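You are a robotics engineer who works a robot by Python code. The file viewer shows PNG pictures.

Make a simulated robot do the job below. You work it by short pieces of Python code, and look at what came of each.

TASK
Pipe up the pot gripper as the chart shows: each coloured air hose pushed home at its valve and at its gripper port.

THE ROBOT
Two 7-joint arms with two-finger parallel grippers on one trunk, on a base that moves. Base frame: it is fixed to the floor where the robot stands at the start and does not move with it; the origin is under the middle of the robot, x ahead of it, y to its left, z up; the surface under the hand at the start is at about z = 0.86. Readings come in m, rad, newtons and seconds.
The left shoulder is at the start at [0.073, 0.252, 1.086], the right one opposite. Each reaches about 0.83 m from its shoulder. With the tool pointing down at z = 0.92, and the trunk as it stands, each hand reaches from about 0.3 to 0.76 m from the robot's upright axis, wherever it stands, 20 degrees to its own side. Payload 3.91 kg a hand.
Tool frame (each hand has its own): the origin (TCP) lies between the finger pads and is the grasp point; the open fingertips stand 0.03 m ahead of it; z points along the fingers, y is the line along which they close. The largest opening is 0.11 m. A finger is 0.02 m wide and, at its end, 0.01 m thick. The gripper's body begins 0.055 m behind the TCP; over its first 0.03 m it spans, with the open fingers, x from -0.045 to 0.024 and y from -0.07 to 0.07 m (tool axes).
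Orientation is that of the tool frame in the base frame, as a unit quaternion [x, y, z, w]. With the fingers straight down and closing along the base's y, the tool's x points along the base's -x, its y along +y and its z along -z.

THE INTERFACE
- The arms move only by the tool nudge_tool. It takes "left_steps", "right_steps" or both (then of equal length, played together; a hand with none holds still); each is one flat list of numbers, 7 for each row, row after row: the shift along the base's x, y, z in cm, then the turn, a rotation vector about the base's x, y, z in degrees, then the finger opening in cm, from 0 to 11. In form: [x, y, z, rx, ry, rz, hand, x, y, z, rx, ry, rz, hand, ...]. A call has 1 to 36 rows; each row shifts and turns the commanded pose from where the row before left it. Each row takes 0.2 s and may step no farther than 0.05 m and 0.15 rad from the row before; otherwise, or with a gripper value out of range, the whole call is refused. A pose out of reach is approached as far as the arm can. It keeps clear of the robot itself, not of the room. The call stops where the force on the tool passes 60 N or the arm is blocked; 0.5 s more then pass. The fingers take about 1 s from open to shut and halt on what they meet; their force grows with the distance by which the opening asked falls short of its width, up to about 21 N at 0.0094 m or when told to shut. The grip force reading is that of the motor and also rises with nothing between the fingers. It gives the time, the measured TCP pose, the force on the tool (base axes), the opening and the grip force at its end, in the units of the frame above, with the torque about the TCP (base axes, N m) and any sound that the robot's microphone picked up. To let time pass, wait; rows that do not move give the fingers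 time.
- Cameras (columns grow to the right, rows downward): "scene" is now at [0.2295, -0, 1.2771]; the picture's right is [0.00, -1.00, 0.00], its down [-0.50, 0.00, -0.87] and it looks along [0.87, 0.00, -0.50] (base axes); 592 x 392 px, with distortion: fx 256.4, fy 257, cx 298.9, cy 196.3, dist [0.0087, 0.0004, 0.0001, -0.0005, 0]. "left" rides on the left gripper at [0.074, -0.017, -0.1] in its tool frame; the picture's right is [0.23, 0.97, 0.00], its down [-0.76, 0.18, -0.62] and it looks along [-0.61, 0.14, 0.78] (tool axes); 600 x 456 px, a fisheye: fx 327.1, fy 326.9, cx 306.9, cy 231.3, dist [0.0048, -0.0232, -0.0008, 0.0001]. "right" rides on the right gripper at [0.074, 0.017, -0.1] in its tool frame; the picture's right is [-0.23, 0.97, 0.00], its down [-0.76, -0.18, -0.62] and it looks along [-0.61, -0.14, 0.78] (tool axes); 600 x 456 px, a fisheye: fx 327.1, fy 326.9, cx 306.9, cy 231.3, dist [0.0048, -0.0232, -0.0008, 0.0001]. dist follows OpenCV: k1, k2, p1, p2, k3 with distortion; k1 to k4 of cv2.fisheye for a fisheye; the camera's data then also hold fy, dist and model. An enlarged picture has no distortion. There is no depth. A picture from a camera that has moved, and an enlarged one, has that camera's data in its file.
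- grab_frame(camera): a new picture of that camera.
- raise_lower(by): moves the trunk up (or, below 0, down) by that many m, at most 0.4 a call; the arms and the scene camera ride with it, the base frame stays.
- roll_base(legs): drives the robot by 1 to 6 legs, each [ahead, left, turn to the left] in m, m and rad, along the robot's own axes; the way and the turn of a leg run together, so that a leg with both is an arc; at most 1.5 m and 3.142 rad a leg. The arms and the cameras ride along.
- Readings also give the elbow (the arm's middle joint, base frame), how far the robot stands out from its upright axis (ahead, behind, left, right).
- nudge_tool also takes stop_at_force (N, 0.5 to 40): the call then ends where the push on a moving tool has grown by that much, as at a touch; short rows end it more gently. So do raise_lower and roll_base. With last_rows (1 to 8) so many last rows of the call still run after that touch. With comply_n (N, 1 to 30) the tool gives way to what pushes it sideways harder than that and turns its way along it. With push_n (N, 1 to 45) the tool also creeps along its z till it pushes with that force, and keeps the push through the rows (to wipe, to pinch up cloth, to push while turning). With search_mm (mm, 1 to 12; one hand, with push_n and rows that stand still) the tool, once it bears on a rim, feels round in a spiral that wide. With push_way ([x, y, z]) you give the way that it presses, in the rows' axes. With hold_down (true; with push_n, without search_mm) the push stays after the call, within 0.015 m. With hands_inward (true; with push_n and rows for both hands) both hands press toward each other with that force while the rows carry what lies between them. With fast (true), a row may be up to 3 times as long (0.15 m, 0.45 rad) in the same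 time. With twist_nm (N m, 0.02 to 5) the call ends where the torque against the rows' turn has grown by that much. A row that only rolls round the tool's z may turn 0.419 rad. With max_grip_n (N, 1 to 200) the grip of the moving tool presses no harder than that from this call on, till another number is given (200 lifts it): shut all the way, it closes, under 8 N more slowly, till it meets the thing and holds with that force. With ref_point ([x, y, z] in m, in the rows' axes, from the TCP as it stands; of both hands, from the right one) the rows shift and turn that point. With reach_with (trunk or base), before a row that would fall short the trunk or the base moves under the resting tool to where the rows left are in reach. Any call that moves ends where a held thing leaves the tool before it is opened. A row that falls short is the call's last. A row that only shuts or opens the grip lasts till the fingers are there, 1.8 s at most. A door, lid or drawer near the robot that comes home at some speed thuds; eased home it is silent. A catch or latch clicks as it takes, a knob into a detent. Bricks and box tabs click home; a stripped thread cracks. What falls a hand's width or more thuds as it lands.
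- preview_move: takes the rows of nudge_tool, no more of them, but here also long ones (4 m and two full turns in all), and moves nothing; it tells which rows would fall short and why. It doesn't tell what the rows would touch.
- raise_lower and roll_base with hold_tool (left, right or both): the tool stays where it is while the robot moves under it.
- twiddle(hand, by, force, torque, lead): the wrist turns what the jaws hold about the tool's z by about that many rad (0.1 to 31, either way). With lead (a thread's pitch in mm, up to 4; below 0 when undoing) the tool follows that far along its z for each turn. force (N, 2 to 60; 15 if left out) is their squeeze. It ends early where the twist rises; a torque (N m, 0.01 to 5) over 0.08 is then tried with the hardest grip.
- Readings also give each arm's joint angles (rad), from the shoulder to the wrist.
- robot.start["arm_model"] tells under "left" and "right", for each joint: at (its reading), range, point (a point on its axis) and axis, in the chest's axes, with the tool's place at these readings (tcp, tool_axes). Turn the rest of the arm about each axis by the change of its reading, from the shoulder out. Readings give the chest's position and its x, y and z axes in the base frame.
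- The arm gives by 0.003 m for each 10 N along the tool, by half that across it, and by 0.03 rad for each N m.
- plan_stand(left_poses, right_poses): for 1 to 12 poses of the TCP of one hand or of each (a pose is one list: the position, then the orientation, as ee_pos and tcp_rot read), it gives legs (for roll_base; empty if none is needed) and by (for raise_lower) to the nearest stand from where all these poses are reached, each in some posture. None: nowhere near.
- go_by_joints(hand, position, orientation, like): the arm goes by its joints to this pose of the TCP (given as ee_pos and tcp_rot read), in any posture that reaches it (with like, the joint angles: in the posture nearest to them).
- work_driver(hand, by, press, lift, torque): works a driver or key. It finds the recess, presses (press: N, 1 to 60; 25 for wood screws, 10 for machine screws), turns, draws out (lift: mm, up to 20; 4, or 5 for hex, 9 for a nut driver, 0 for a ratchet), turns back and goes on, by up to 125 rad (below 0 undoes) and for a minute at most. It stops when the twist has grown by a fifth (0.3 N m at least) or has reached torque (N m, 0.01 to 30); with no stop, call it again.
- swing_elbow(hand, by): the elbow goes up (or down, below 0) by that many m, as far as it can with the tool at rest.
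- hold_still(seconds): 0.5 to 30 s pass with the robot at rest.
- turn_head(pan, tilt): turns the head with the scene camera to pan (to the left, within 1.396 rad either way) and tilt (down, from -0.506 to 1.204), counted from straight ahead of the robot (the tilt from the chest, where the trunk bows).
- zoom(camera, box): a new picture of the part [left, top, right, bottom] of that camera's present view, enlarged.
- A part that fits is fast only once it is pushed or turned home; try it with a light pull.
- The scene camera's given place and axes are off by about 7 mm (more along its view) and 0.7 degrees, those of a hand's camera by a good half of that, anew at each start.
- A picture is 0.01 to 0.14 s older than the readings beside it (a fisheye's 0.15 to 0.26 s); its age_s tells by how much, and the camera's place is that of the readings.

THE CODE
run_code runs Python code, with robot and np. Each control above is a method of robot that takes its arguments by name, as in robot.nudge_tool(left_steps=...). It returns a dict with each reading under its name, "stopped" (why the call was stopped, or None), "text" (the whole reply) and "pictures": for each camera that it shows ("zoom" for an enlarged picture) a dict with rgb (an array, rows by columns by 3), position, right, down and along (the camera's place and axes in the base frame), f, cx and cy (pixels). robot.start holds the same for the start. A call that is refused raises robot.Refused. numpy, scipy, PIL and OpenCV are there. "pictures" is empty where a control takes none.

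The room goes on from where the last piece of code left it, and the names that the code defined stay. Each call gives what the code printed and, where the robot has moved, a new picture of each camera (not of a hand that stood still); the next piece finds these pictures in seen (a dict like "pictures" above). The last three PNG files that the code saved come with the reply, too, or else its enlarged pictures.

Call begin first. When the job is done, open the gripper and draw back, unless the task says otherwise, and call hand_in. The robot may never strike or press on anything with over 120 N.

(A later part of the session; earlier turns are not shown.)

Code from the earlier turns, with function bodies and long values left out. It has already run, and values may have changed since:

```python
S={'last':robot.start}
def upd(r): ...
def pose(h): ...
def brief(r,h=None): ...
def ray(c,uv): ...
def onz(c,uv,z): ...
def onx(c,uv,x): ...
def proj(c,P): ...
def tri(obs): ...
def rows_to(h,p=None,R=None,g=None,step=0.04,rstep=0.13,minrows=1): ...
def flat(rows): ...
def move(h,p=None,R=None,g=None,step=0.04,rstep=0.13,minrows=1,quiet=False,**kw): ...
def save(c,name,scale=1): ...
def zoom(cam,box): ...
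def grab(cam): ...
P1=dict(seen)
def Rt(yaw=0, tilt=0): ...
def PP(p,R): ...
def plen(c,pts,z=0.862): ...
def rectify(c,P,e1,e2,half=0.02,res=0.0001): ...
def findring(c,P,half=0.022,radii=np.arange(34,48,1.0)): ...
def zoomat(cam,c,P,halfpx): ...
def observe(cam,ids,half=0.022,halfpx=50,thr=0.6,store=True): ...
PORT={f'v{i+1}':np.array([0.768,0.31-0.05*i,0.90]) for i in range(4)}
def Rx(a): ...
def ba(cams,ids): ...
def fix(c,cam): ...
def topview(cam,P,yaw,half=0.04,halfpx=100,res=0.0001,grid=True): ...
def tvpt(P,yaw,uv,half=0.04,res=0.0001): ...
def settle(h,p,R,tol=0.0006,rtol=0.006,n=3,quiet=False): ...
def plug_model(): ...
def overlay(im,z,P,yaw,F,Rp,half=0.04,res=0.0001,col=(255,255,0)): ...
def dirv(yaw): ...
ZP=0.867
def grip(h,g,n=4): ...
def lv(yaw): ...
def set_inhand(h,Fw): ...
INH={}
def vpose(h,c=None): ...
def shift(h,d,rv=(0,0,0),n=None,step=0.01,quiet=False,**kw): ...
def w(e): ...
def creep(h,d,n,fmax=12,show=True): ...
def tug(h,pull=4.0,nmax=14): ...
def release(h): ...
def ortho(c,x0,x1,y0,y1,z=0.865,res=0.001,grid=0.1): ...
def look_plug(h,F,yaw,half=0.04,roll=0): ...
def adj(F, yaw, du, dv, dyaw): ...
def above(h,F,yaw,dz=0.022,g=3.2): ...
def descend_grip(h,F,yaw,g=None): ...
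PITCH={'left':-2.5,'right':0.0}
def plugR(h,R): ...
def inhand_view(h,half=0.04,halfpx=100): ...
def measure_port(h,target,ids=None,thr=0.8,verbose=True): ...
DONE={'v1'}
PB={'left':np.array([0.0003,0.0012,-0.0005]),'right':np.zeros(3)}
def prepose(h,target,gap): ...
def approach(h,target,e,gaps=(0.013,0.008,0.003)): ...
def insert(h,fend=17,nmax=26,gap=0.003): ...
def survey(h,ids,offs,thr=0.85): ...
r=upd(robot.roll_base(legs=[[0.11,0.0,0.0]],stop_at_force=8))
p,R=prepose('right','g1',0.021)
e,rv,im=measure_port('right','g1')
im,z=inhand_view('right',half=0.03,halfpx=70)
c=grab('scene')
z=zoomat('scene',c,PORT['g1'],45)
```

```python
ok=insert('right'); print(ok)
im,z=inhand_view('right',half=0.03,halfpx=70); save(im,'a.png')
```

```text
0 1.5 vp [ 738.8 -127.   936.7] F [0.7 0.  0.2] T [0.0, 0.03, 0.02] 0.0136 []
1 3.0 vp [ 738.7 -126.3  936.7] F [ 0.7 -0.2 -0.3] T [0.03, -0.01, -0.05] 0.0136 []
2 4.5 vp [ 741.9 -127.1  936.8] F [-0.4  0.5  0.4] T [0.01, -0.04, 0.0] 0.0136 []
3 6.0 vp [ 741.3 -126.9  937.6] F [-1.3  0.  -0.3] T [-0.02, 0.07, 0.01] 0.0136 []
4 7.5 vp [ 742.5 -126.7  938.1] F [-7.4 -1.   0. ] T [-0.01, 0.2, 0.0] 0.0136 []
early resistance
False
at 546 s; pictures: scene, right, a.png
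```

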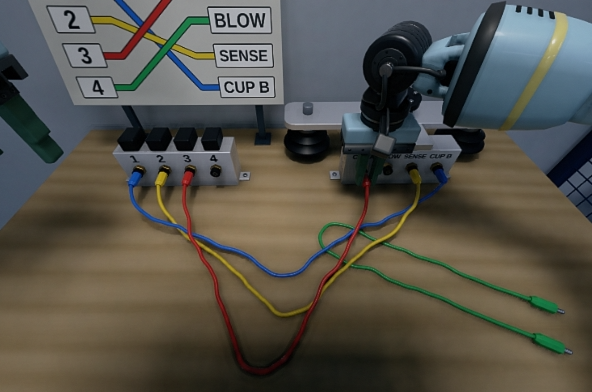

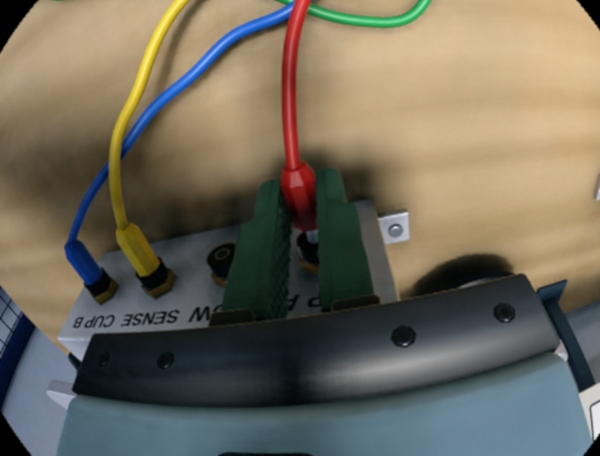

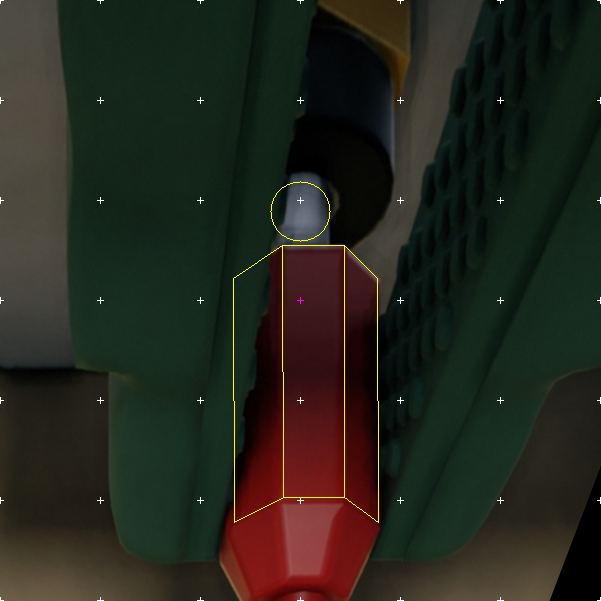

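```python
shift('right',w(np.array([-0.005,0,0])),step=0.002)
shift('right',w(np.array([0,0.0001,-0.0013])),n=1)
upd(robot.hold_still(seconds=0.6))
e,rv,im=measure_port('right','g1')
ok=insert('right',gap=0.002); print(ok)
im,z=inhand_view('right',half=0.03,halfpx=70); save(im,'a.png')
```

```text
right pos [0.7405, -0.129, 0.9376] q [-0.008, 1.0, -0.001, -0.005] F [0.6, 0.0, 0.0] T [-0.02, -0.03, -0.05] w 0.0136 g 21.2
t 546.9 stopped None {}
right pos [0.7405, -0.129, 0.9365] q [-0.007, 1.0, -0.001, -0.005] F [0.6, -0.2, 0.8] T [0.01, -0.03, 0.0] w 0.0136 g 21.0
t 547.5 stopped None {}
g1 [ 0.   1.7 -5.1] 0.21 38 | g2 [0.  1.6 1.6] 0.83 38 | 
port corr mm [ 1.5  0.6 -0.2] [-0.03 -0.    0.03]  tip->port (along,left,up) mm [1.  0.5 1.5] rot err [ 0.21 -0.26  0.04] vpose [ 0.74   -0.1277  0.9356]
0 1.5 vp [ 741.3 -128.5  935.4] F [ 0.  -0.6 -0.4] T [0.02, -0.03, -0.04] 0.0136 []
1 3.0 vp [ 743.5 -127.3  936.2] F [-0.3 -0.7 -0.4] T [0.0, -0.01, 0.0] 0.0136 []
2 4.5 vp [ 742.7 -127.3  936.6] F [-1.1 -0.9 -1. ] T [-0.01, 0.04, -0.03] 0.0136 []
3 6.0 vp [ 744.5 -127.4  936.9] F [-2.5 -2.1 -2.6] T [-0.07, 0.09, -0.03] 0.0136 []
4 7.5 vp [ 745.4 -127.4  934.7] F [-3.  -1.4 -1.6] T [-0.04, 0.09, -0.02] 0.0136 []
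5 9.0 vp [ 746.7 -128.1  935.6] F [-4.1 -1.8 -1. ] T [-0.07, 0.05, -0.02] 0.0136 []
6 10.5 vp [ 747.7 -127.6  935.6] F [-6.2 -0.8 -0.3] T [-0.07, 0.12, 0.0] 0.0136 []
7 12.0 vp [ 749.1 -127.   935.6] F [-8.2 -0.3  1.7] T [-0.02, 0.17, -0.02] 0.0136 []
8 13.5 vp [ 750.  -127.1  935.7] F [-10.5  -1.5   1.2] T [-0.06, 0.2, -0.04] 0.0136 []
9 14.7 vp [ 750.5 -127.4  935.5] F [-12.   -1.6   1.6] T [-0.06, 0.24, -0.09] 0.0136 []
10 15.9 vp [ 753.  -127.2  934.4] F [-8.9 -1.  -0.3] T [-0.01, 0.25, -0.02] 0.0136 ['heard: snap']
11 17.1 vp [ 754.5 -128.1  937. ] F [-8.8 -1.7 -0.2] T [-0.03, 0.22, -0.03] 0.0136 []
12 18.3 vp [ 754.3 -126.9  935.4] F [-10.8  -1.   -1. ] T [0.02, 0.25, -0.02] 0.0136 []
13 19.5 vp [ 754.4 -126.9  935.4] F [-13.5  -1.2  -0.3] T [-0.04, 0.26, -0.01] 0.0136 []
14 20.7 vp [ 755.4 -126.8  935.1] F [-15.3  -2.1  -0.4] T [-0.05, 0.29, -0.01] 0.0136 []
True
at 562 s; pictures: scene, right, a.png
```

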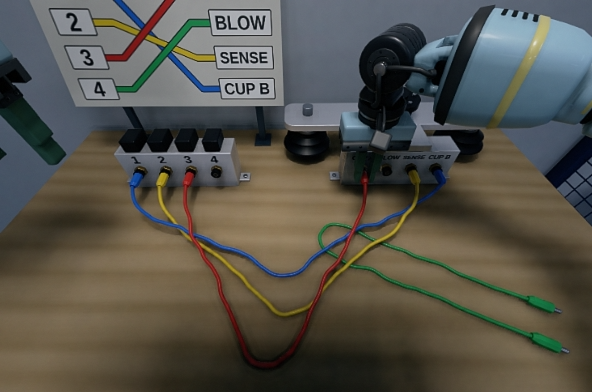

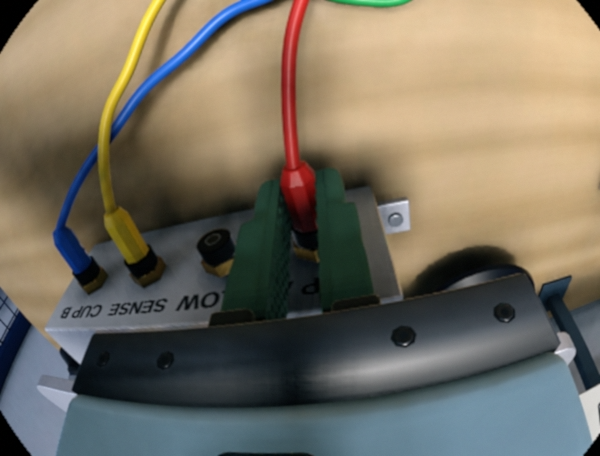

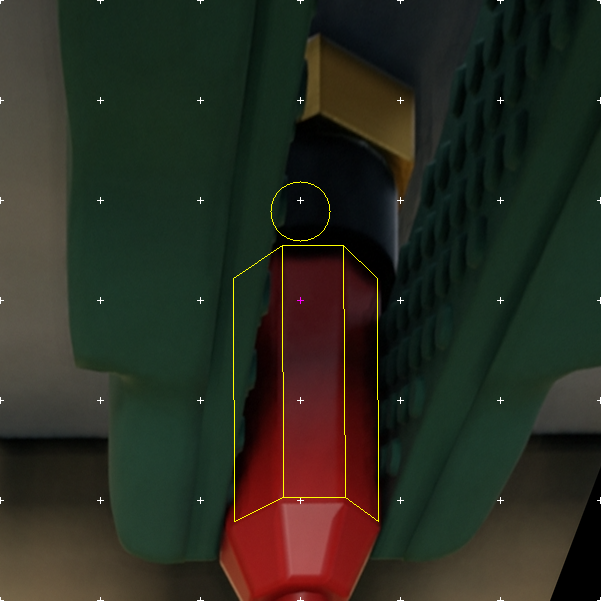

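```python
tug('right',pull=3.5)
DONE.add('g1')
release('right')
move('right',[0.70,-0.15,1.02],Rt(0),g=3.2)
c=grab('scene'); save(ortho(c,0.40,0.85,-0.55,0.40,res=0.001,grid=0.1),'b.png')
F=np.array([0.523,-0.373,ZP]); yaw=-113
rows=rows_to('right',[0.528,-0.36,0.95],Rt(yaw)); t=robot.preview_move(right_steps=flat(rows+[[0,0,-3,0,0,0,3]]*2+[[-0.3,-0.3,4,0,0,0,3]]*8))['text']; print(t)
if 'short' not in t:
    move('right',[0.528,-0.36,0.96],Rt(yaw))
    upd(robot.hold_still(seconds=0.6))
    save(look_plug('right',F,yaw),'a.png')
```

```text
0 vp [ 755.3 -126.9  935. ] F [-12.0, -0.5, -1.2] []
1 vp [ 754.2 -128.4  935.2] F [-8.6, 1.2, -1.4] []
2 vp [ 753.8 -127.   935.9] F [-2.3, 1.5, -0.7] []
3 vp [ 754.  -127.6  935.5] F [-0.6, 2.3, -0.3] []
4 vp [ 753.6 -125.8  934.6] F [2.7, 0.9, -0.5] []
5 vp [ 753.6 -127.   935.3] F [4.2, 1.2, -0.8] []
right pos [0.7535, -0.1272, 0.9356] q [-0.009, 1.0, -0.001, -0.003] F [3.0, 3.2, -2.2] T [0.1, -0.01, 0.06] w 0.0136 g 20.4
t 567.7 stopped None {}
right pos [0.7536, -0.129, 0.9354] q [-0.009, 1.0, -0.001, -0.003] F [-0.5, -0.9, -0.5] T [0.06, -0.01, -0.01] w 0.0277 g 0.1
t 569.1 stopped None {}
right pos [0.7448, -0.1289, 0.9857] q [-0.009, 1.0, -0.001, -0.003] F [1.0, 0.2, 0.3] T [-0.02, 0.0, 0.01] w 0.0277 g 0.0
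t 570.7 stopped None {}
right pos [0.7002, -0.1503, 1.021] q [0.0, 1.0, 0.0, -0.002] F [-0.3, 0.3, -0.5] T [0.01, 0.03, -0.02] w 0.032 g 0.0
t 571.6 stopped None {}
right hand would fall short: row 24, 25, 26 (row 24: joint 1, 6 at its end (1 is at the shoulder); short by 0.02 m and 0.0 rad; another posture of the arm reaches the last pose; with reach_with the robot looks for a place from which the rows are in reach)
at 572 s; pictures: scene, right, b.png
```

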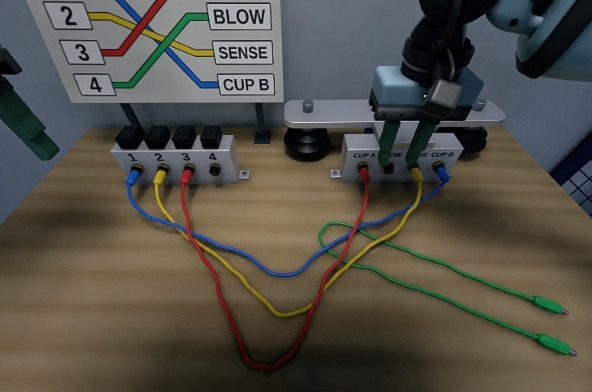

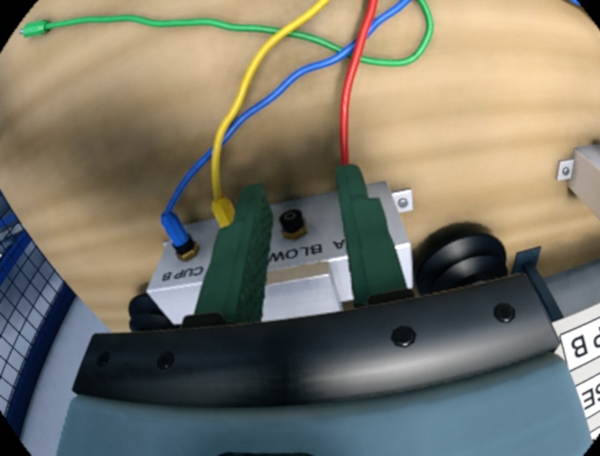

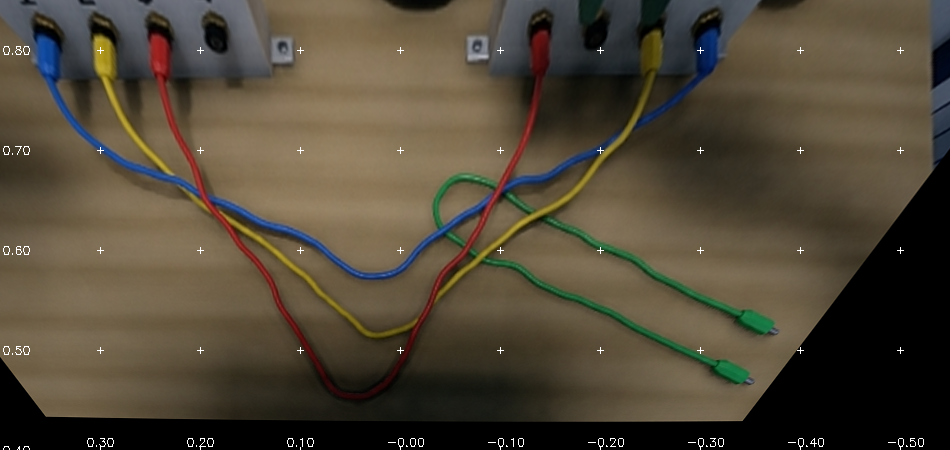

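```python
move('right',[0.528,-0.36,0.97],Rt(yaw))
gp=above('right',F,yaw,dz=0.03)
save(look_plug('right',F,yaw),'a.png')
print(robot.preview_move(right_steps=flat([[0,0,-3,0,0,0,3]]+[[0.2,-2.5,1,0,0,1,3]]*10))['text'])
```

```text
right pos [0.5279, -0.3596, 0.9706] q [0.836, 0.549, 0.002, 0.0] F [-0.2, 0.2, -0.1] T [-0.01, -0.01, -0.01] w 0.032 g 0.1
t 575.4 stopped None {}
above err mm [ 1.2 -0.3  0.8] rot [-0.1  0.1 -0.4]
every row is in reach
at 577 s; pictures: scene, right, a.png
```

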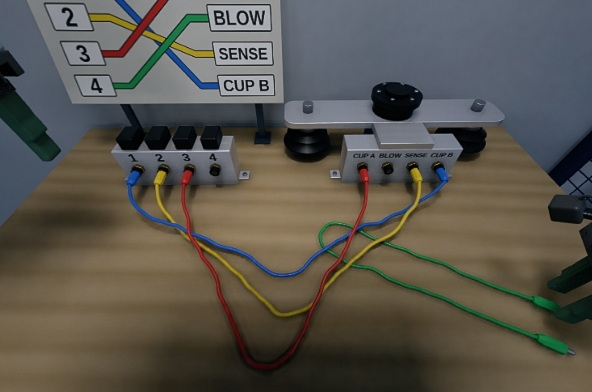

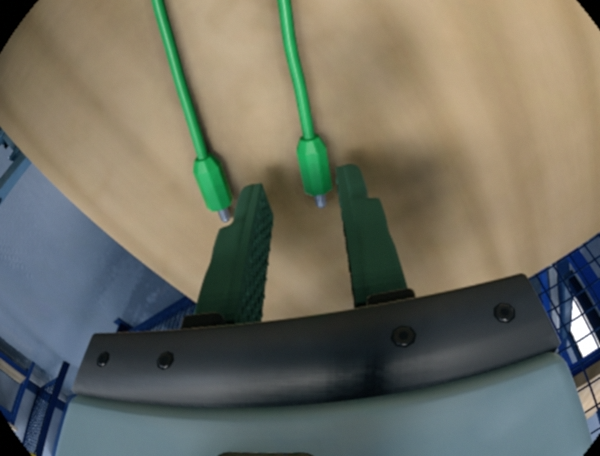

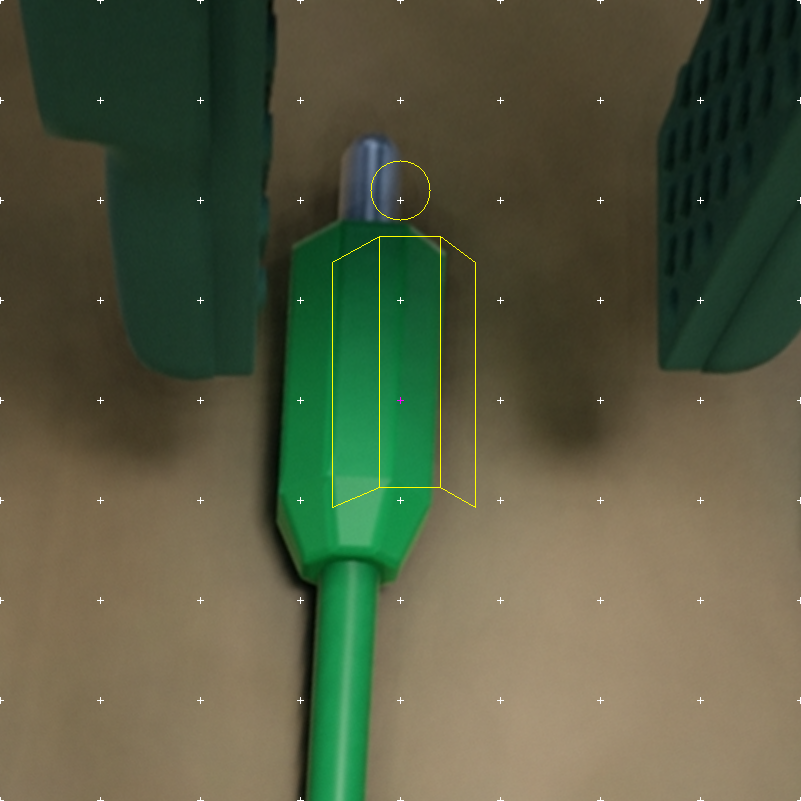

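```python
F,yaw=adj(F,yaw,-34,-15,-3.2)
descend_grip('right',F,yaw)
shift('right',[0,0,0.025],step=0.008)
upd(robot.hold_still(seconds=0.5))
PITCH['right']=0
im,z=inhand_view('right'); save(im,'a.png')
```

```text
right pos [0.5314, -0.363, 0.8918] q [0.849, 0.528, 0.0, 0.0] F [-0.2, 0.7, -1.4] T [-0.01, -0.02, 0.0] w 0.032 g 0.1
t 579.4 stopped None {}
right pos [0.5314, -0.3629, 0.8917] q [0.849, 0.528, 0.0, 0.0] F [0.6, -0.2, 1.1] T [0.02, 0.02, -0.03] w 0.0179 g 0.0
t 580.7 stopped None {}
right pos [0.5314, -0.3629, 0.8916] q [0.849, 0.528, 0.0, 0.0] F [-0.1, -0.5, -0.2] T [-0.06, 0.0, 0.01] w 0.0138 g 21.4
t 581.9 stopped None {}
z reads [0.8917 0.8916 0.8917 0.8917 0.8917 0.8916]
[-0.0137      0.0016      0.02467017]
right pos [0.5323, -0.3647, 0.9163] q [0.849, 0.528, 0.0, 0.0] F [0.5, -0.4, -0.8] T [-0.02, 0.0, -0.02] w 0.0138 g 20.6
t 583.2 stopped None {}
at 584 s; pictures: scene, right, a.png
```

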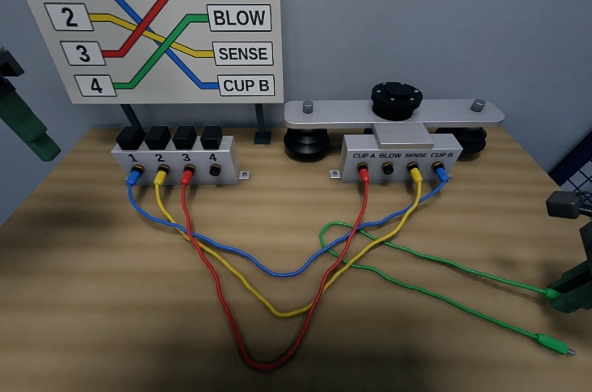

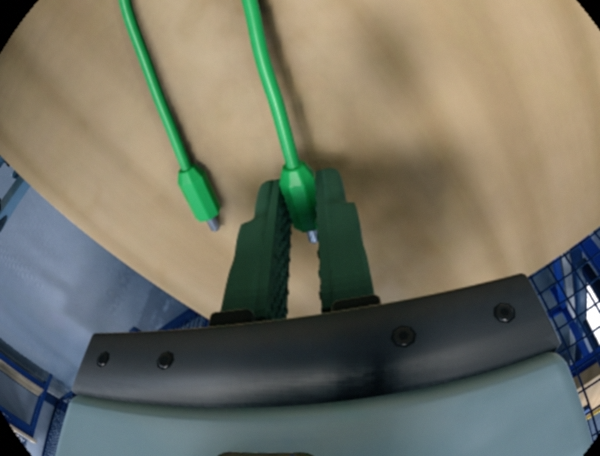

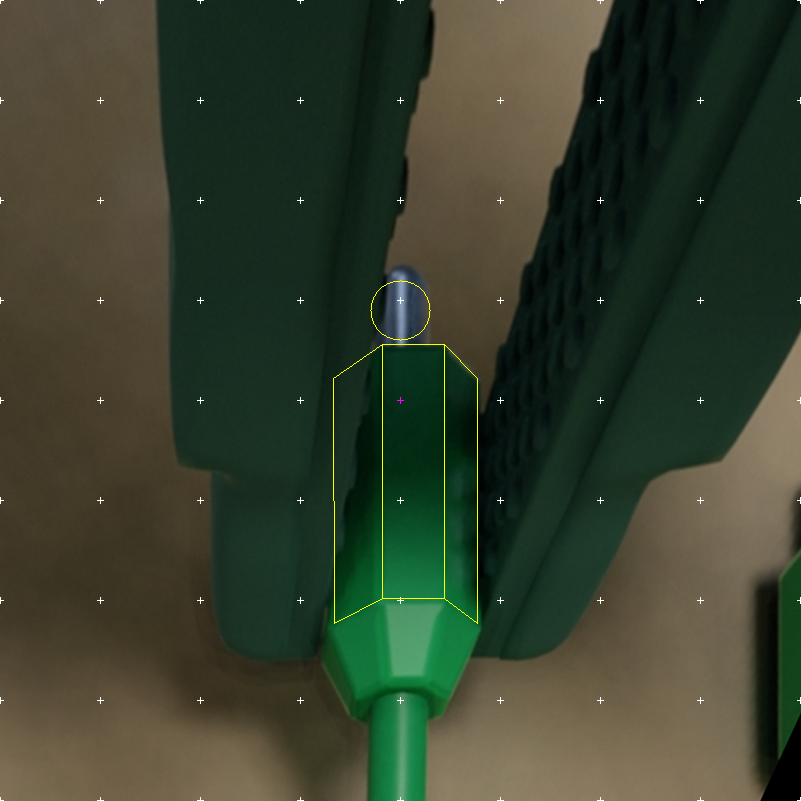

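```python
upd(robot.turn_head(pan=-0.45,tilt=0.85))
move('right',[0.555,-0.56,1.0],Rt(-105),step=0.01,stop_at_force=5)
print(S['last']['stands out'])
```

```text
right pos [0.5544, -0.5582, 1.0007] q [0.793, 0.609, -0.002, -0.001] F [-0.1, -0.3, -0.2] T [-0.04, 0.03, 0.01] w 0.0138 g 21.2
t 594.0 stopped None {}
[0.496, 0.306, 0.596, 0.642]
at 594 s; pictures: scene, right
```

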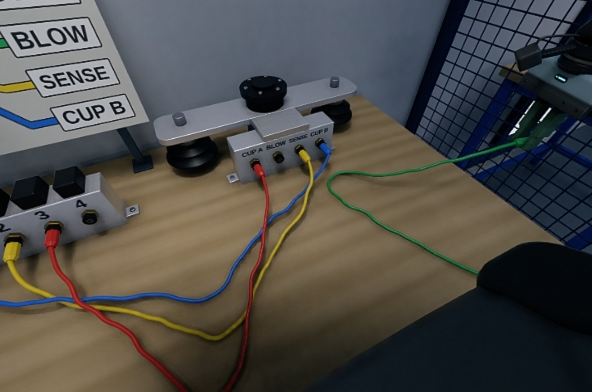

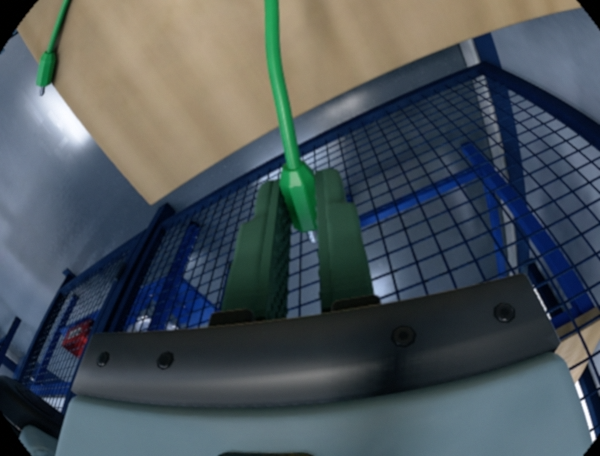

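```python
c=fix(seen['right'],'right'); print('G2',onz(c,(46,68),ZP).round(3),'edge',onz(c,(60,95),0.86).round(3))
rows=rows_to('right',[0.62,-0.47,1.12],Rt(-100)); print(robot.preview_move(right_steps=flat(rows+[[1,3,1.2,0,0,2,0]]*5+[[0,3,0,0,0,4,0]]*5))['text'])
move('right',[0.62,-0.47,1.12],Rt(-100),step=0.01,stop_at_force=5)
upd(robot.hold_still(seconds=0.5))
c=fix(grab('right'),'right'); save(ortho(c,0.30,0.85,-0.62,0.0,res=0.001,grid=0.1),'b.png')
```

```text
G2 [ 0.393 -0.391  0.867] edge [ 0.383 -0.42   0.86 ]
every row is in reach
right pos [0.6208, -0.4696, 1.1188] q [0.769, 0.639, -0.002, 0.002] F [0.0, -0.4, -0.3] T [0.0, -0.02, 0.04] w 0.0138 g 21.2
t 600.9 stopped None {}
at 601 s; pictures: scene, right, b.png
```

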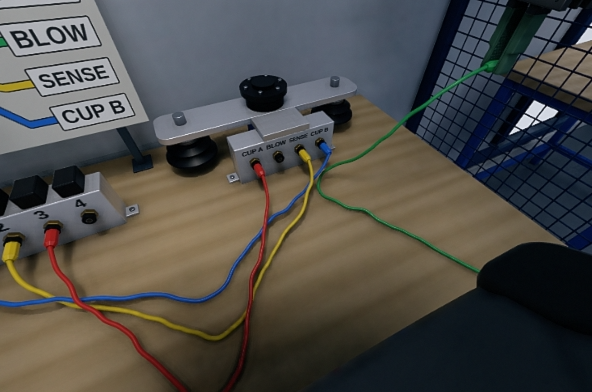

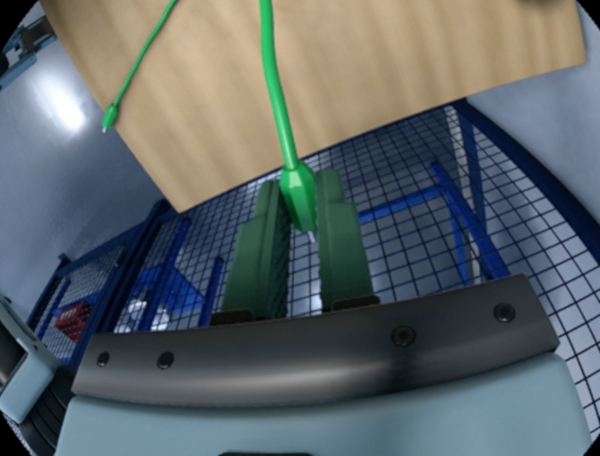

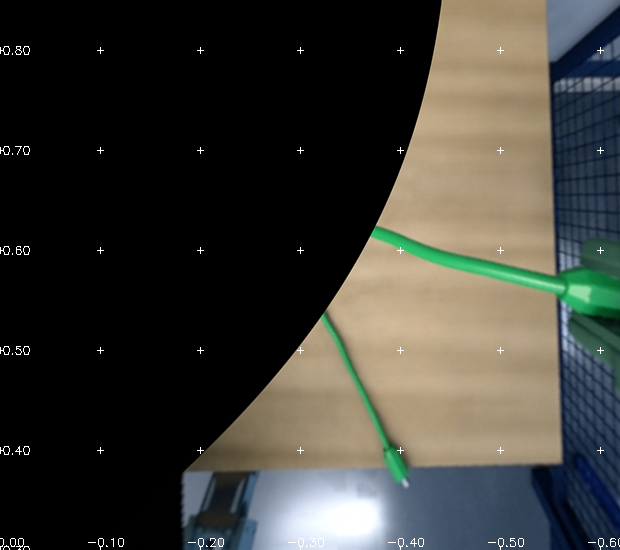

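```python
for uv in [(480,235),(550,250),(598,185),(560,300)]: print('left wall foot',onz(P1['left'],uv,0.0).round(2))
rows=rows_to('right',[0.68,-0.33,1.22],Rt(-85)); t=robot.preview_move(right_steps=flat(rows+[[0.2,4,0,0,0,5,0]]*6))['text']; print(t)
if 'short' not in t:
    move('right',[0.68,-0.33,1.22],Rt(-85),step=0.01,stop_at_force=5)
    upd(robot.hold_still(seconds=0.5))
```

```text
left wall foot [1.09 1.47 0.  ]
left wall foot [1.07 2.12 0.  ]
left wall foot [0.52 2.19 0.  ]
left wall foot [1.51 2.73 0.  ]
every row is in reach
right pos [0.679, -0.3311, 1.2197] q [0.675, 0.738, 0.001, -0.002] F [-0.3, 0.0, -0.7] T [-0.06, 0.03, -0.01] w 0.0138 g 21.4
t 609.1 stopped None {}
at 610 s; pictures: scene, right
```

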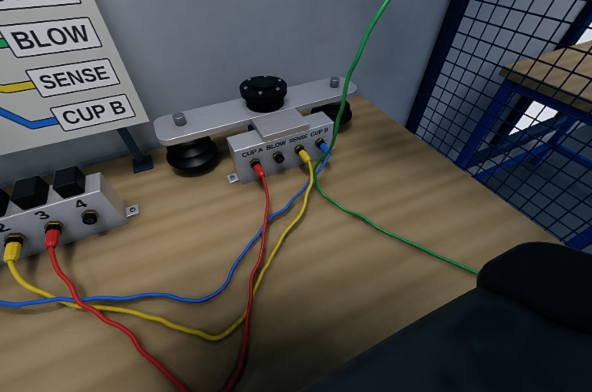

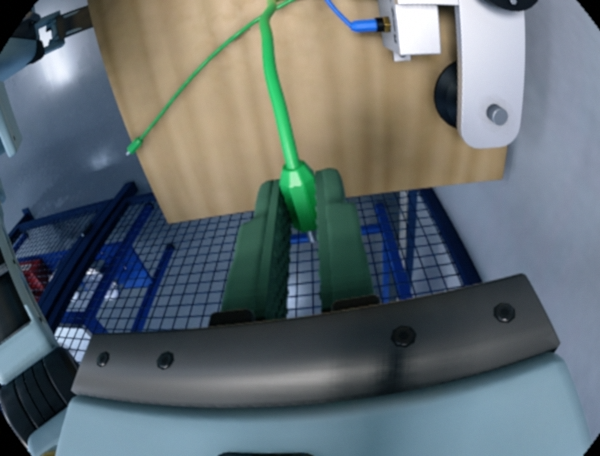

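```python
move('right',[0.70,-0.22,1.23],Rt(-30),step=0.01,rstep=0.07,stop_at_force=5)
move('right',[0.70,-0.08,1.20],Rt(10),step=0.01,rstep=0.07,stop_at_force=5)
upd(robot.turn_head(pan=-0.55,tilt=0.85))
r=upd(robot.roll_base(legs=[[0.0,0.19,0.0]],stop_at_force=5)); print(r['robot x, y, heading'],r['stopped'],r['stands out']); brief(r)
```

```text
right pos [0.7011, -0.2194, 1.2287] q [0.26, 0.966, 0.002, -0.003] F [-0.2, 0.2, 0.0] T [0.0, -0.01, -0.03] w 0.0138 g 21.1
t 614.5 stopped None {}
right pos [0.6994, -0.0781, 1.2013] q [-0.087, 0.996, 0.0, 0.002] F [-0.4, 0.1, -0.4] T [-0.01, 0.01, 0.02] w 0.0138 g 21.2
t 620.6 stopped None {}
[0.1872, 0.1989, -0.005] None [0.564, 0.306, 0.596, 0.38]
left pos [0.6314, 0.5112, 1.0881] q [-0.004, 1.0, 0.003, 0.0] F [0.1, 0.4, -0.4] T [0.0, 0.01, 0.02] w 0.06 g 0.0
right pos [0.6993, 0.1125, 1.2003] q [-0.088, 0.996, 0.0, 0.002] F [-0.3, 0.1, -0.1] T [0.0, -0.05, -0.01] w 0.0138 g 20.9
t 626.0 stopped None {}
at 626 s; pictures: scene, right, left
```

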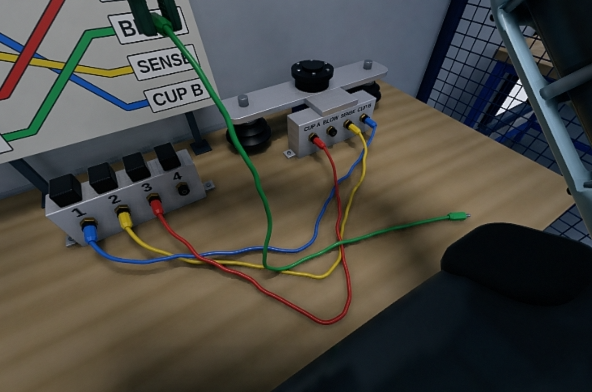

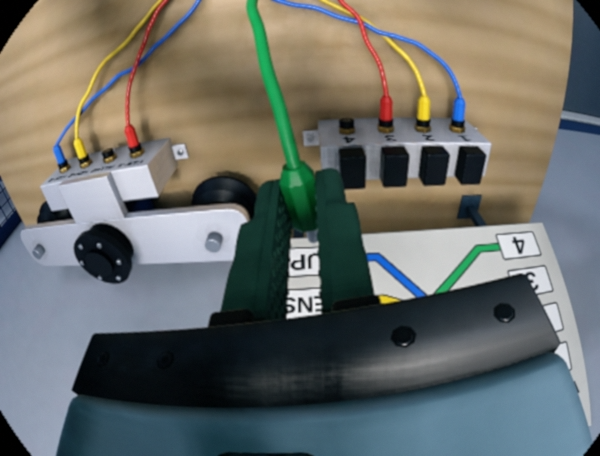

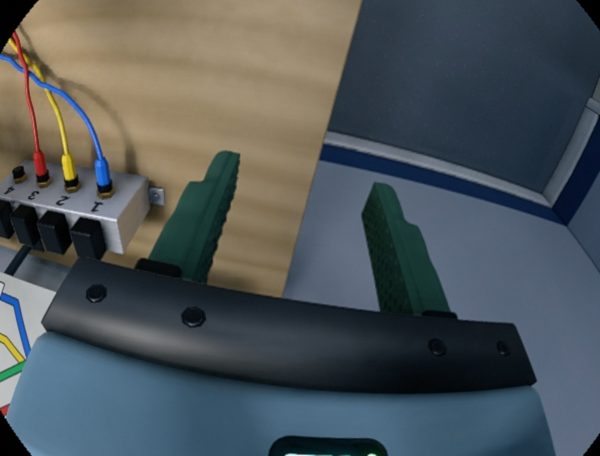

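```python
def ringobs(h,i,obs,thr=0.8):
    upd(robot.hold_still(seconds=0.6))
    c=fix(grab(h),h); u=proj(c,PORT[i])
    if not(15<u[0]<585 and 15<u[1]<440): print('out of view'); return
    z=fix(zoomat(h,c,PORT[i],50),h)
    Q,mx,Rr,im=findring(z,PORT[i],0.020,radii=[37,38,39,40])
    print(i,((Q-PORT[i])*1e3).round(1),round(mx,2),Rr,'cam',c['position'].round(3))
    if mx>thr: obs.append((c['position'],Q))
def solve(i,obs):
    A=np.zeros((3,3));b=np.zeros(3);L=[]
    for o,Q in obs:
        d=(Q-o)/np.linalg.norm(Q-o); M=np.eye(3)-np.outer(d,d); A+=M; b+=M@(o-PORT[i]); L.append((o,d))
    x=np.linalg.solve(A,b)
    print('offset mm',(x*1e3).round(1),'sd',(np.sqrt(np.diag(np.linalg.inv(A)))*0.9).round(1),'res',[round(float(np.linalg.norm(np.cross(PORT[i]+x-o,d)))*1e3,1) for o,d in L])
    return x
print(robot.preview_move(right_steps=flat(rows_to('right',[0.755,0.17,0.935],Rt(1))))['text'])
ob4=[]
for p in [[0.715,0.215,1.08],[0.715,0.215,1.03],[0.715,0.12,1.02],[0.715,0.09,0.97],[0.715,0.125,0.955],[0.71,0.171,0.955]]:
    r=move('right',p,Rt(1),step=0.012,stop_at_force=5,quiet=True)
    if r['stopped']: print(r['stopped']); break
    ringobs('right','v4',ob4)
x=solve('v4',ob4)
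```

```text
every row is in reach
v4 [0.  0.  0.2] 0.96 38 cam [0.637 0.237 1.176]
v4 [ 0.   2.7 -1.4] 0.92 38 cam [0.638 0.238 1.125]
v4 [ 0.   2.4 -1.2] 0.92 38 cam [0.634 0.142 1.116]
v4 [ 0.   1.8 -0.3] 0.94 38 cam [0.637 0.111 1.07 ]
v4 [ 0.   2.2 -1.3] 0.91 38 cam [0.636 0.147 1.051]
v4 [ 0.   3.7 -0.8] 0.87 38 cam [0.632 0.193 1.05 ]
offset mm [-0.1  2.1 -0.6] sd [1.  0.4 1.3] res [2.3, 0.8, 0.3, 0.4, 0.4, 1.6]
at 650 s; pictures: scene, right, 1216_zoom.png, 1220_zoom.png, 1224_zoom.png
```

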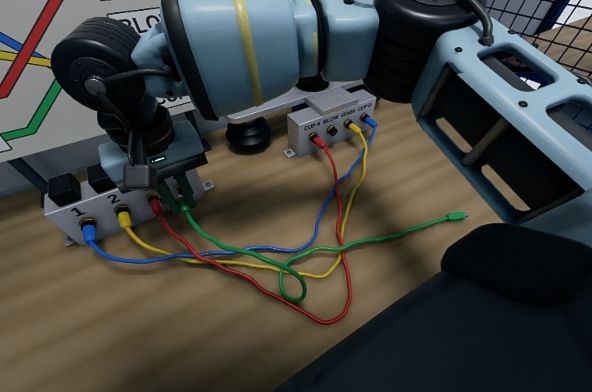

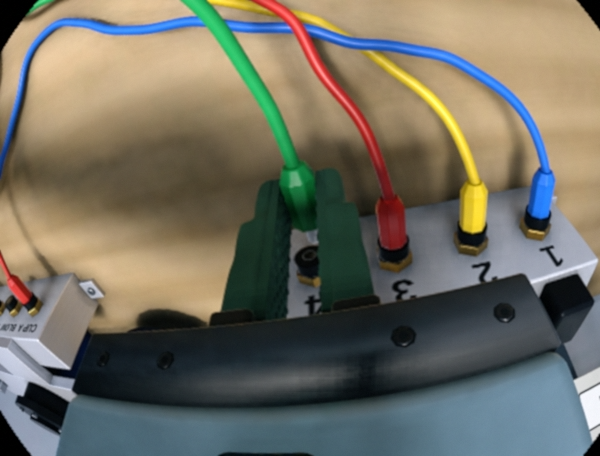

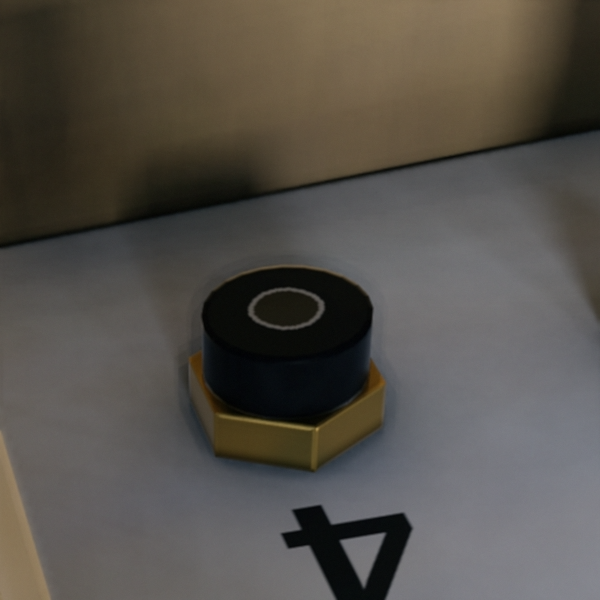

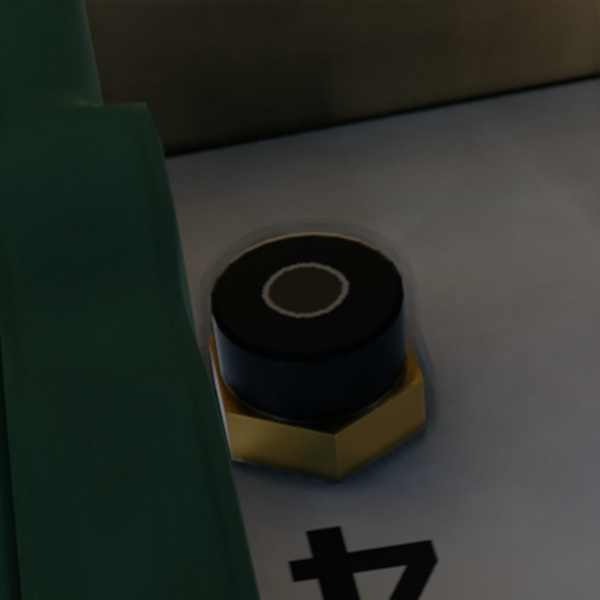

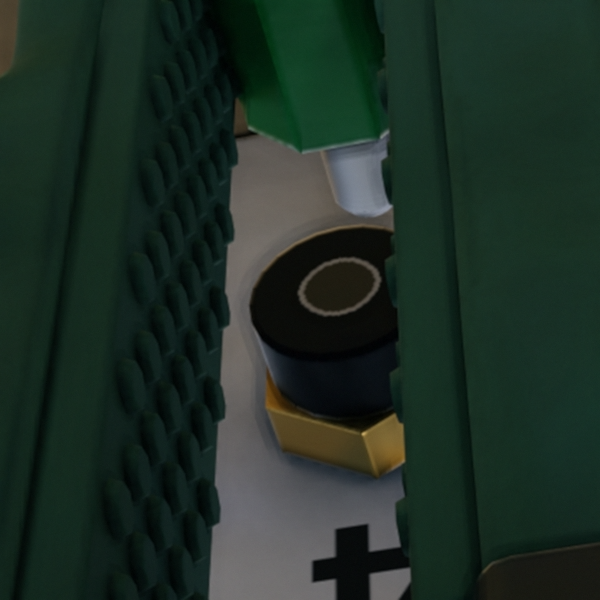

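```python
PBG_right=np.array([0.0010,0.0004,-0.0015]); PB['right']=np.array([0.0005,0.0025,-0.0013])
p,R=prepose('right','v4',0.018)
move('right',p,R,step=0.006,stop_at_force=5)
upd(robot.hold_still(seconds=0.8))
e,rv,im=measure_port('right','v4')
approach('right','v4',e)
print('plug z',(vpose('right')[0][2]-INH['right'][2]).round(4),(pose('right')[0][2]-INH['right'][2]).round(4))
im,z=inhand_view('right',half=0.035,halfpx=80); save(im,'a.png')
```

```text
right pos [0.7187, 0.1638, 0.9341] q [-0.008, 1.0, -0.002, -0.001] F [0.0, -0.3, 0.1] T [-0.04, -0.01, 0.01] w 0.0138 g 21.1
t 651.5 stopped None {}
v4 [ 0.   3.  -1.8] 0.57 38 | 
port corr mm [ 0.1  3.  -1.8] [0. 0. 0.]  tip->port (along,left,up) mm [18.9 -2.2  0.9] rot err [ 0.03 -0.15 -0.02] vpose [0.7167 0.1645 0.933 ]
v4 [ 0.   3.4 -2. ] 0.36 38 | 
port corr mm [ 0.5  2.5 -1.3] [0. 0. 0.]  tip->port (along,left,up) mm [12.7 -0.2  1.4] rot err [ 0.01 -0.1  -0.09] vpose [0.7234 0.162  0.933 ]
v4 [ 0.   3.8 -0.6] 0.34 38 | 
port corr mm [ 0.5  2.5 -1.3] [0. 0. 0.]  tip->port (along,left,up) mm [ 7.7  0.3 -0.4] rot err [-0.03 -0.06 -0.1 ] vpose [0.7284 0.1616 0.9348]
v4 [ 0.   3.6 -0.7] 0.16 38 | 
port corr mm [ 0.5  2.5 -1.3] [0. 0. 0.]  tip->port (along,left,up) mm [ 3.3 -0.3 -0.6] rot err [ 0.01 -0.1   0.07] vpose [0.7328 0.1624 0.935 ]
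final est [ 3.2 -0.2 -0.3] F [-1.0, -0.1, 0.0]
plug z 0.9085 0.9095
at 658 s; pictures: scene, right, a.png
```

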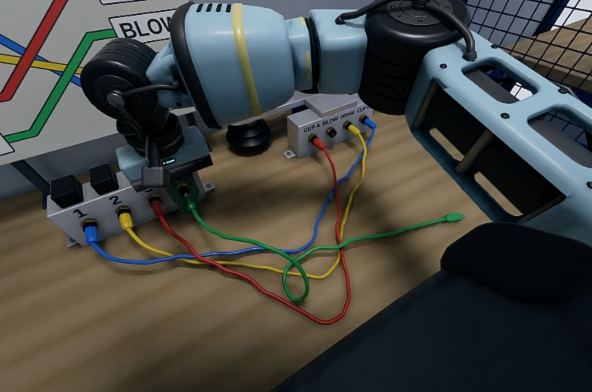

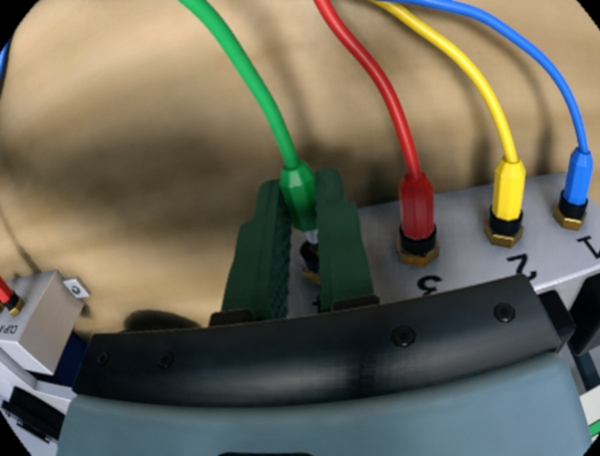

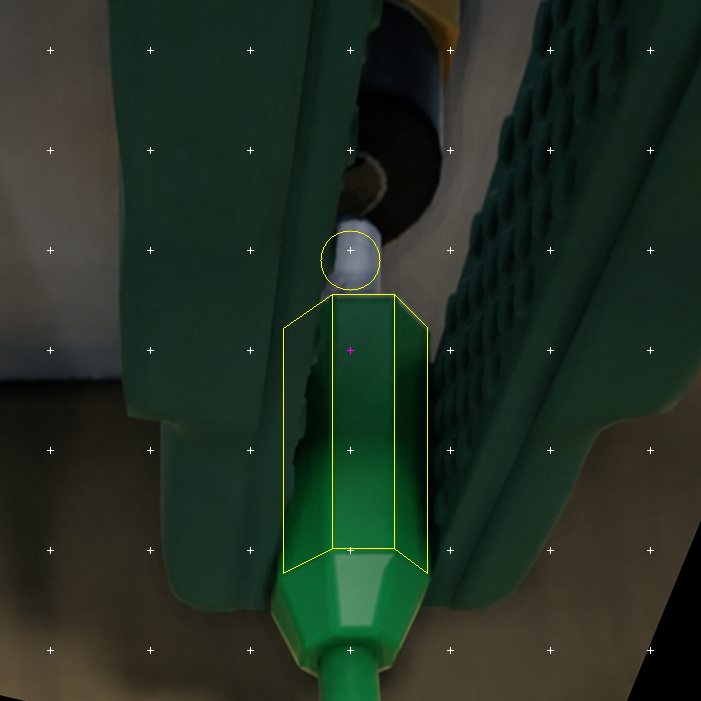

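```python
shift('right',w(np.array([0,0.0006,0.0006])),n=1,quiet=True)
ok=insert('right'); print(ok)
im,z=inhand_view('right',half=0.03,halfpx=70); save(im,'a.png')
```

```text
0 1.5 vp [733.1 162.5 935.2] F [-0.6  0.7 -0.4] T [-0.01, 0.03, 0.02] 0.0138 []
1 3.0 vp [734.6 162.5 934.6] F [1.1 0.6 0.3] T [0.01, 0.02, 0.01] 0.0138 []
2 4.5 vp [736.8 162.6 934.9] F [-0.4  0.4  0.8] T [0.0, 0.01, 0.04] 0.0138 []
3 6.0 vp [738.1 161.7 933.2] F [-0.9  2.5 -1.5] T [0.1, 0.01, 0.09] 0.0138 []
4 7.5 vp [738.4 161.9 933.3] F [-1.   2.7 -0.4] T [0.08, 0.0, 0.04] 0.0138 []
5 9.0 vp [740.1 162.  933.8] F [-2.9  2.7  0.6] T [0.06, 0.06, 0.02] 0.0138 []
6 10.5 vp [741.8 160.9 933.3] F [-5.2  1.1  0.1] T [0.03, 0.1, 0.04] 0.0138 []
7 12.0 vp [742.4 163.9 934.8] F [-5.3  0.8  0.5] T [0.05, 0.11, 0.03] 0.0138 []
8 13.5 vp [742.4 162.5 933.3] F [-6.3  2.3  0.2] T [0.03, 0.15, 0.07] 0.0138 []
9 14.7 vp [743.6 162.4 935.1] F [-7.6 -0.1  0.8] T [0.01, 0.21, 0.01] 0.0138 []
10 15.9 vp [744.4 162.3 933.7] F [-10.3  -1.   -0.2] T [-0.04, 0.24, -0.03] 0.0138 []
11 17.1 vp [746.2 162.  933.9] F [-9.  -0.2  1. ] T [0.01, 0.23, 0.0] 0.0138 []
12 18.3 vp [746.7 162.1 933.9] F [-8.9  0.6  0.6] T [0.02, 0.25, 0.01] 0.0138 []
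13 19.5 vp [749.2 162.5 934. ] F [-8.5 -0.9  0.1] T [-0.04, 0.22, -0.03] 0.0138 ['heard: snap']
14 20.7 vp [749.4 163.  934.6] F [-9.9  0.4 -0.3] T [0.03, 0.23, 0.03] 0.0138 []
15 21.9 vp [750.1 162.2 934.9] F [-14.4  -1.1  -0.7] T [-0.05, 0.26, 0.0] 0.0138 []
16 23.1 vp [750.2 162.3 934.9] F [-17.3  -2.8   0.8] T [-0.07, 0.3, -0.06] 0.0138 []
True
at 674 s; pictures: scene, right, a.png
```

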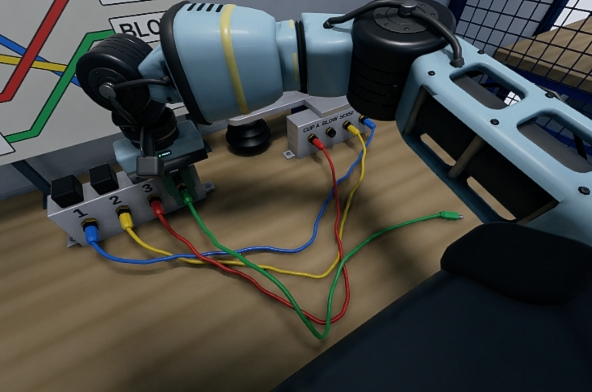

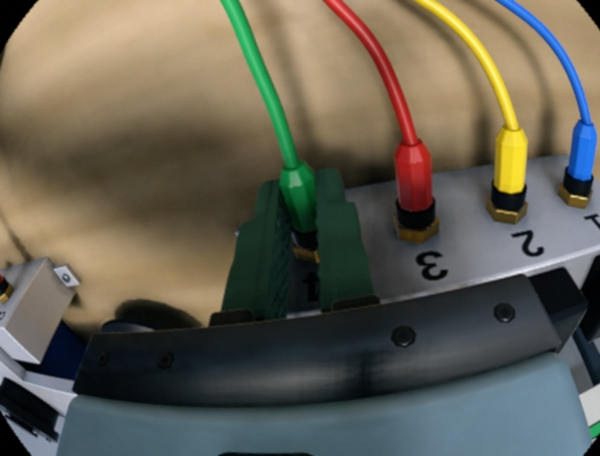

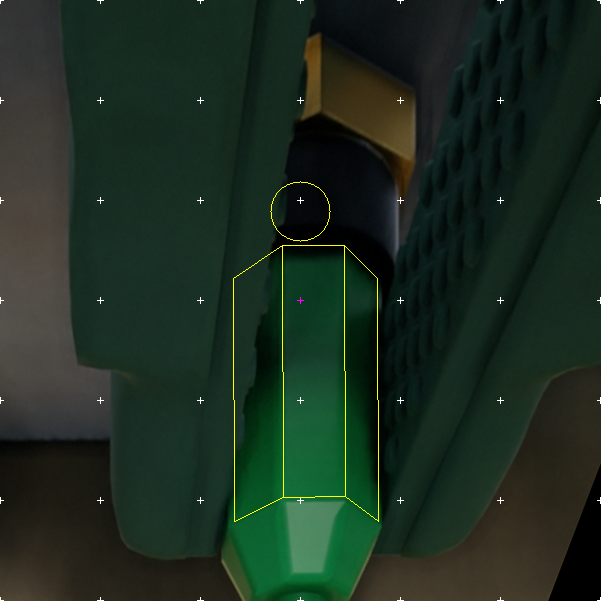

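```python
tug('right',pull=3.5)
DONE.add('v4')
release('right')
move('right',[0.68,0.10,1.08],Rt(0),g=3.2)
move('right',[0.62,-0.04,1.08],Rt(0))
r=upd(robot.roll_base(legs=[[-0.09,-0.19,0.0]],stop_at_force=15)); print(r['robot x, y, heading'],r['stopped'],r['stands out']); brief(r)
upd(robot.turn_head(pan=0.0,tilt=0.85))
c=grab('scene'); save(ortho(c,0.30,0.85,-0.5,0.40,res=0.001,grid=0.1),'b.png')
```

```text
0 vp [748.5 162.7 934.8] F [-12.7, -2.8, 0.4] []
1 vp [748.9 162.7 934.9] F [-7.0, -1.9, 0.3] []
2 vp [749.5 162.  934.9] F [-3.7, 0.1, -0.2] []
3 vp [749.  162.5 933.4] F [-2.8, -1.9, 0.6] []
4 vp [749.1 163.2 934. ] F [2.6, -0.2, 0.6] []
5 vp [749.8 163.  933.5] F [3.8, 0.1, -2.3] []
right pos [0.7489, 0.1629, 0.9342] q [-0.009, 1.0, 0.0, 0.001] F [1.5, 1.6, 0.0] T [0.07, -0.03, 0.01] w 0.0138 g 21.0
t 680.1 stopped None {}
right pos [0.7482, 0.1624, 0.9358] q [-0.009, 1.0, 0.003, -0.003] F [-0.9, 0.0, 0.1] T [0.01, 0.02, 0.03] w 0.0276 g 0.0
t 681.7 stopped None {}
right pos [0.7404, 0.1606, 0.9835] q [-0.009, 1.0, 0.003, -0.002] F [-0.3, 0.2, -0.1] T [-0.01, 0.0, -0.01] w 0.0276 g 0.1
t 683.4 stopped None {}
right pos [0.6785, 0.1034, 1.0818] q [0.0, 1.0, -0.002, 0.003] F [0.1, 0.1, 0.9] T [0.02, -0.01, 0.04] w 0.0319 g 0.0
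t 684.7 stopped None {}
right pos [0.6201, -0.04, 1.0794] q [-0.001, 1.0, 0.001, 0.0] F [0.6, 0.1, 0.3] T [-0.04, -0.02, 0.02] w 0.0319 g 0.0
t 685.9 stopped None {}
[0.0929, 0.0082, -0.002] None [0.496, 0.307, 0.596, 0.556]
left pos [0.5387, 0.3227, 1.09] q [-0.003, 1.0, 0.004, 0.0] F [-0.4, -0.6, 0.1] T [0.0, -0.04, -0.01] w 0.06 g 0.1
right pos [0.5278, -0.2303, 1.0795] q [0.0, 1.0, 0.0, -0.001] F [0.2, 0.5, -0.5] T [0.0, -0.02, 0.0] w 0.0319 g 0.1
t 690.8 stopped None {}
at 692 s; pictures: scene, right, left, b.png
```

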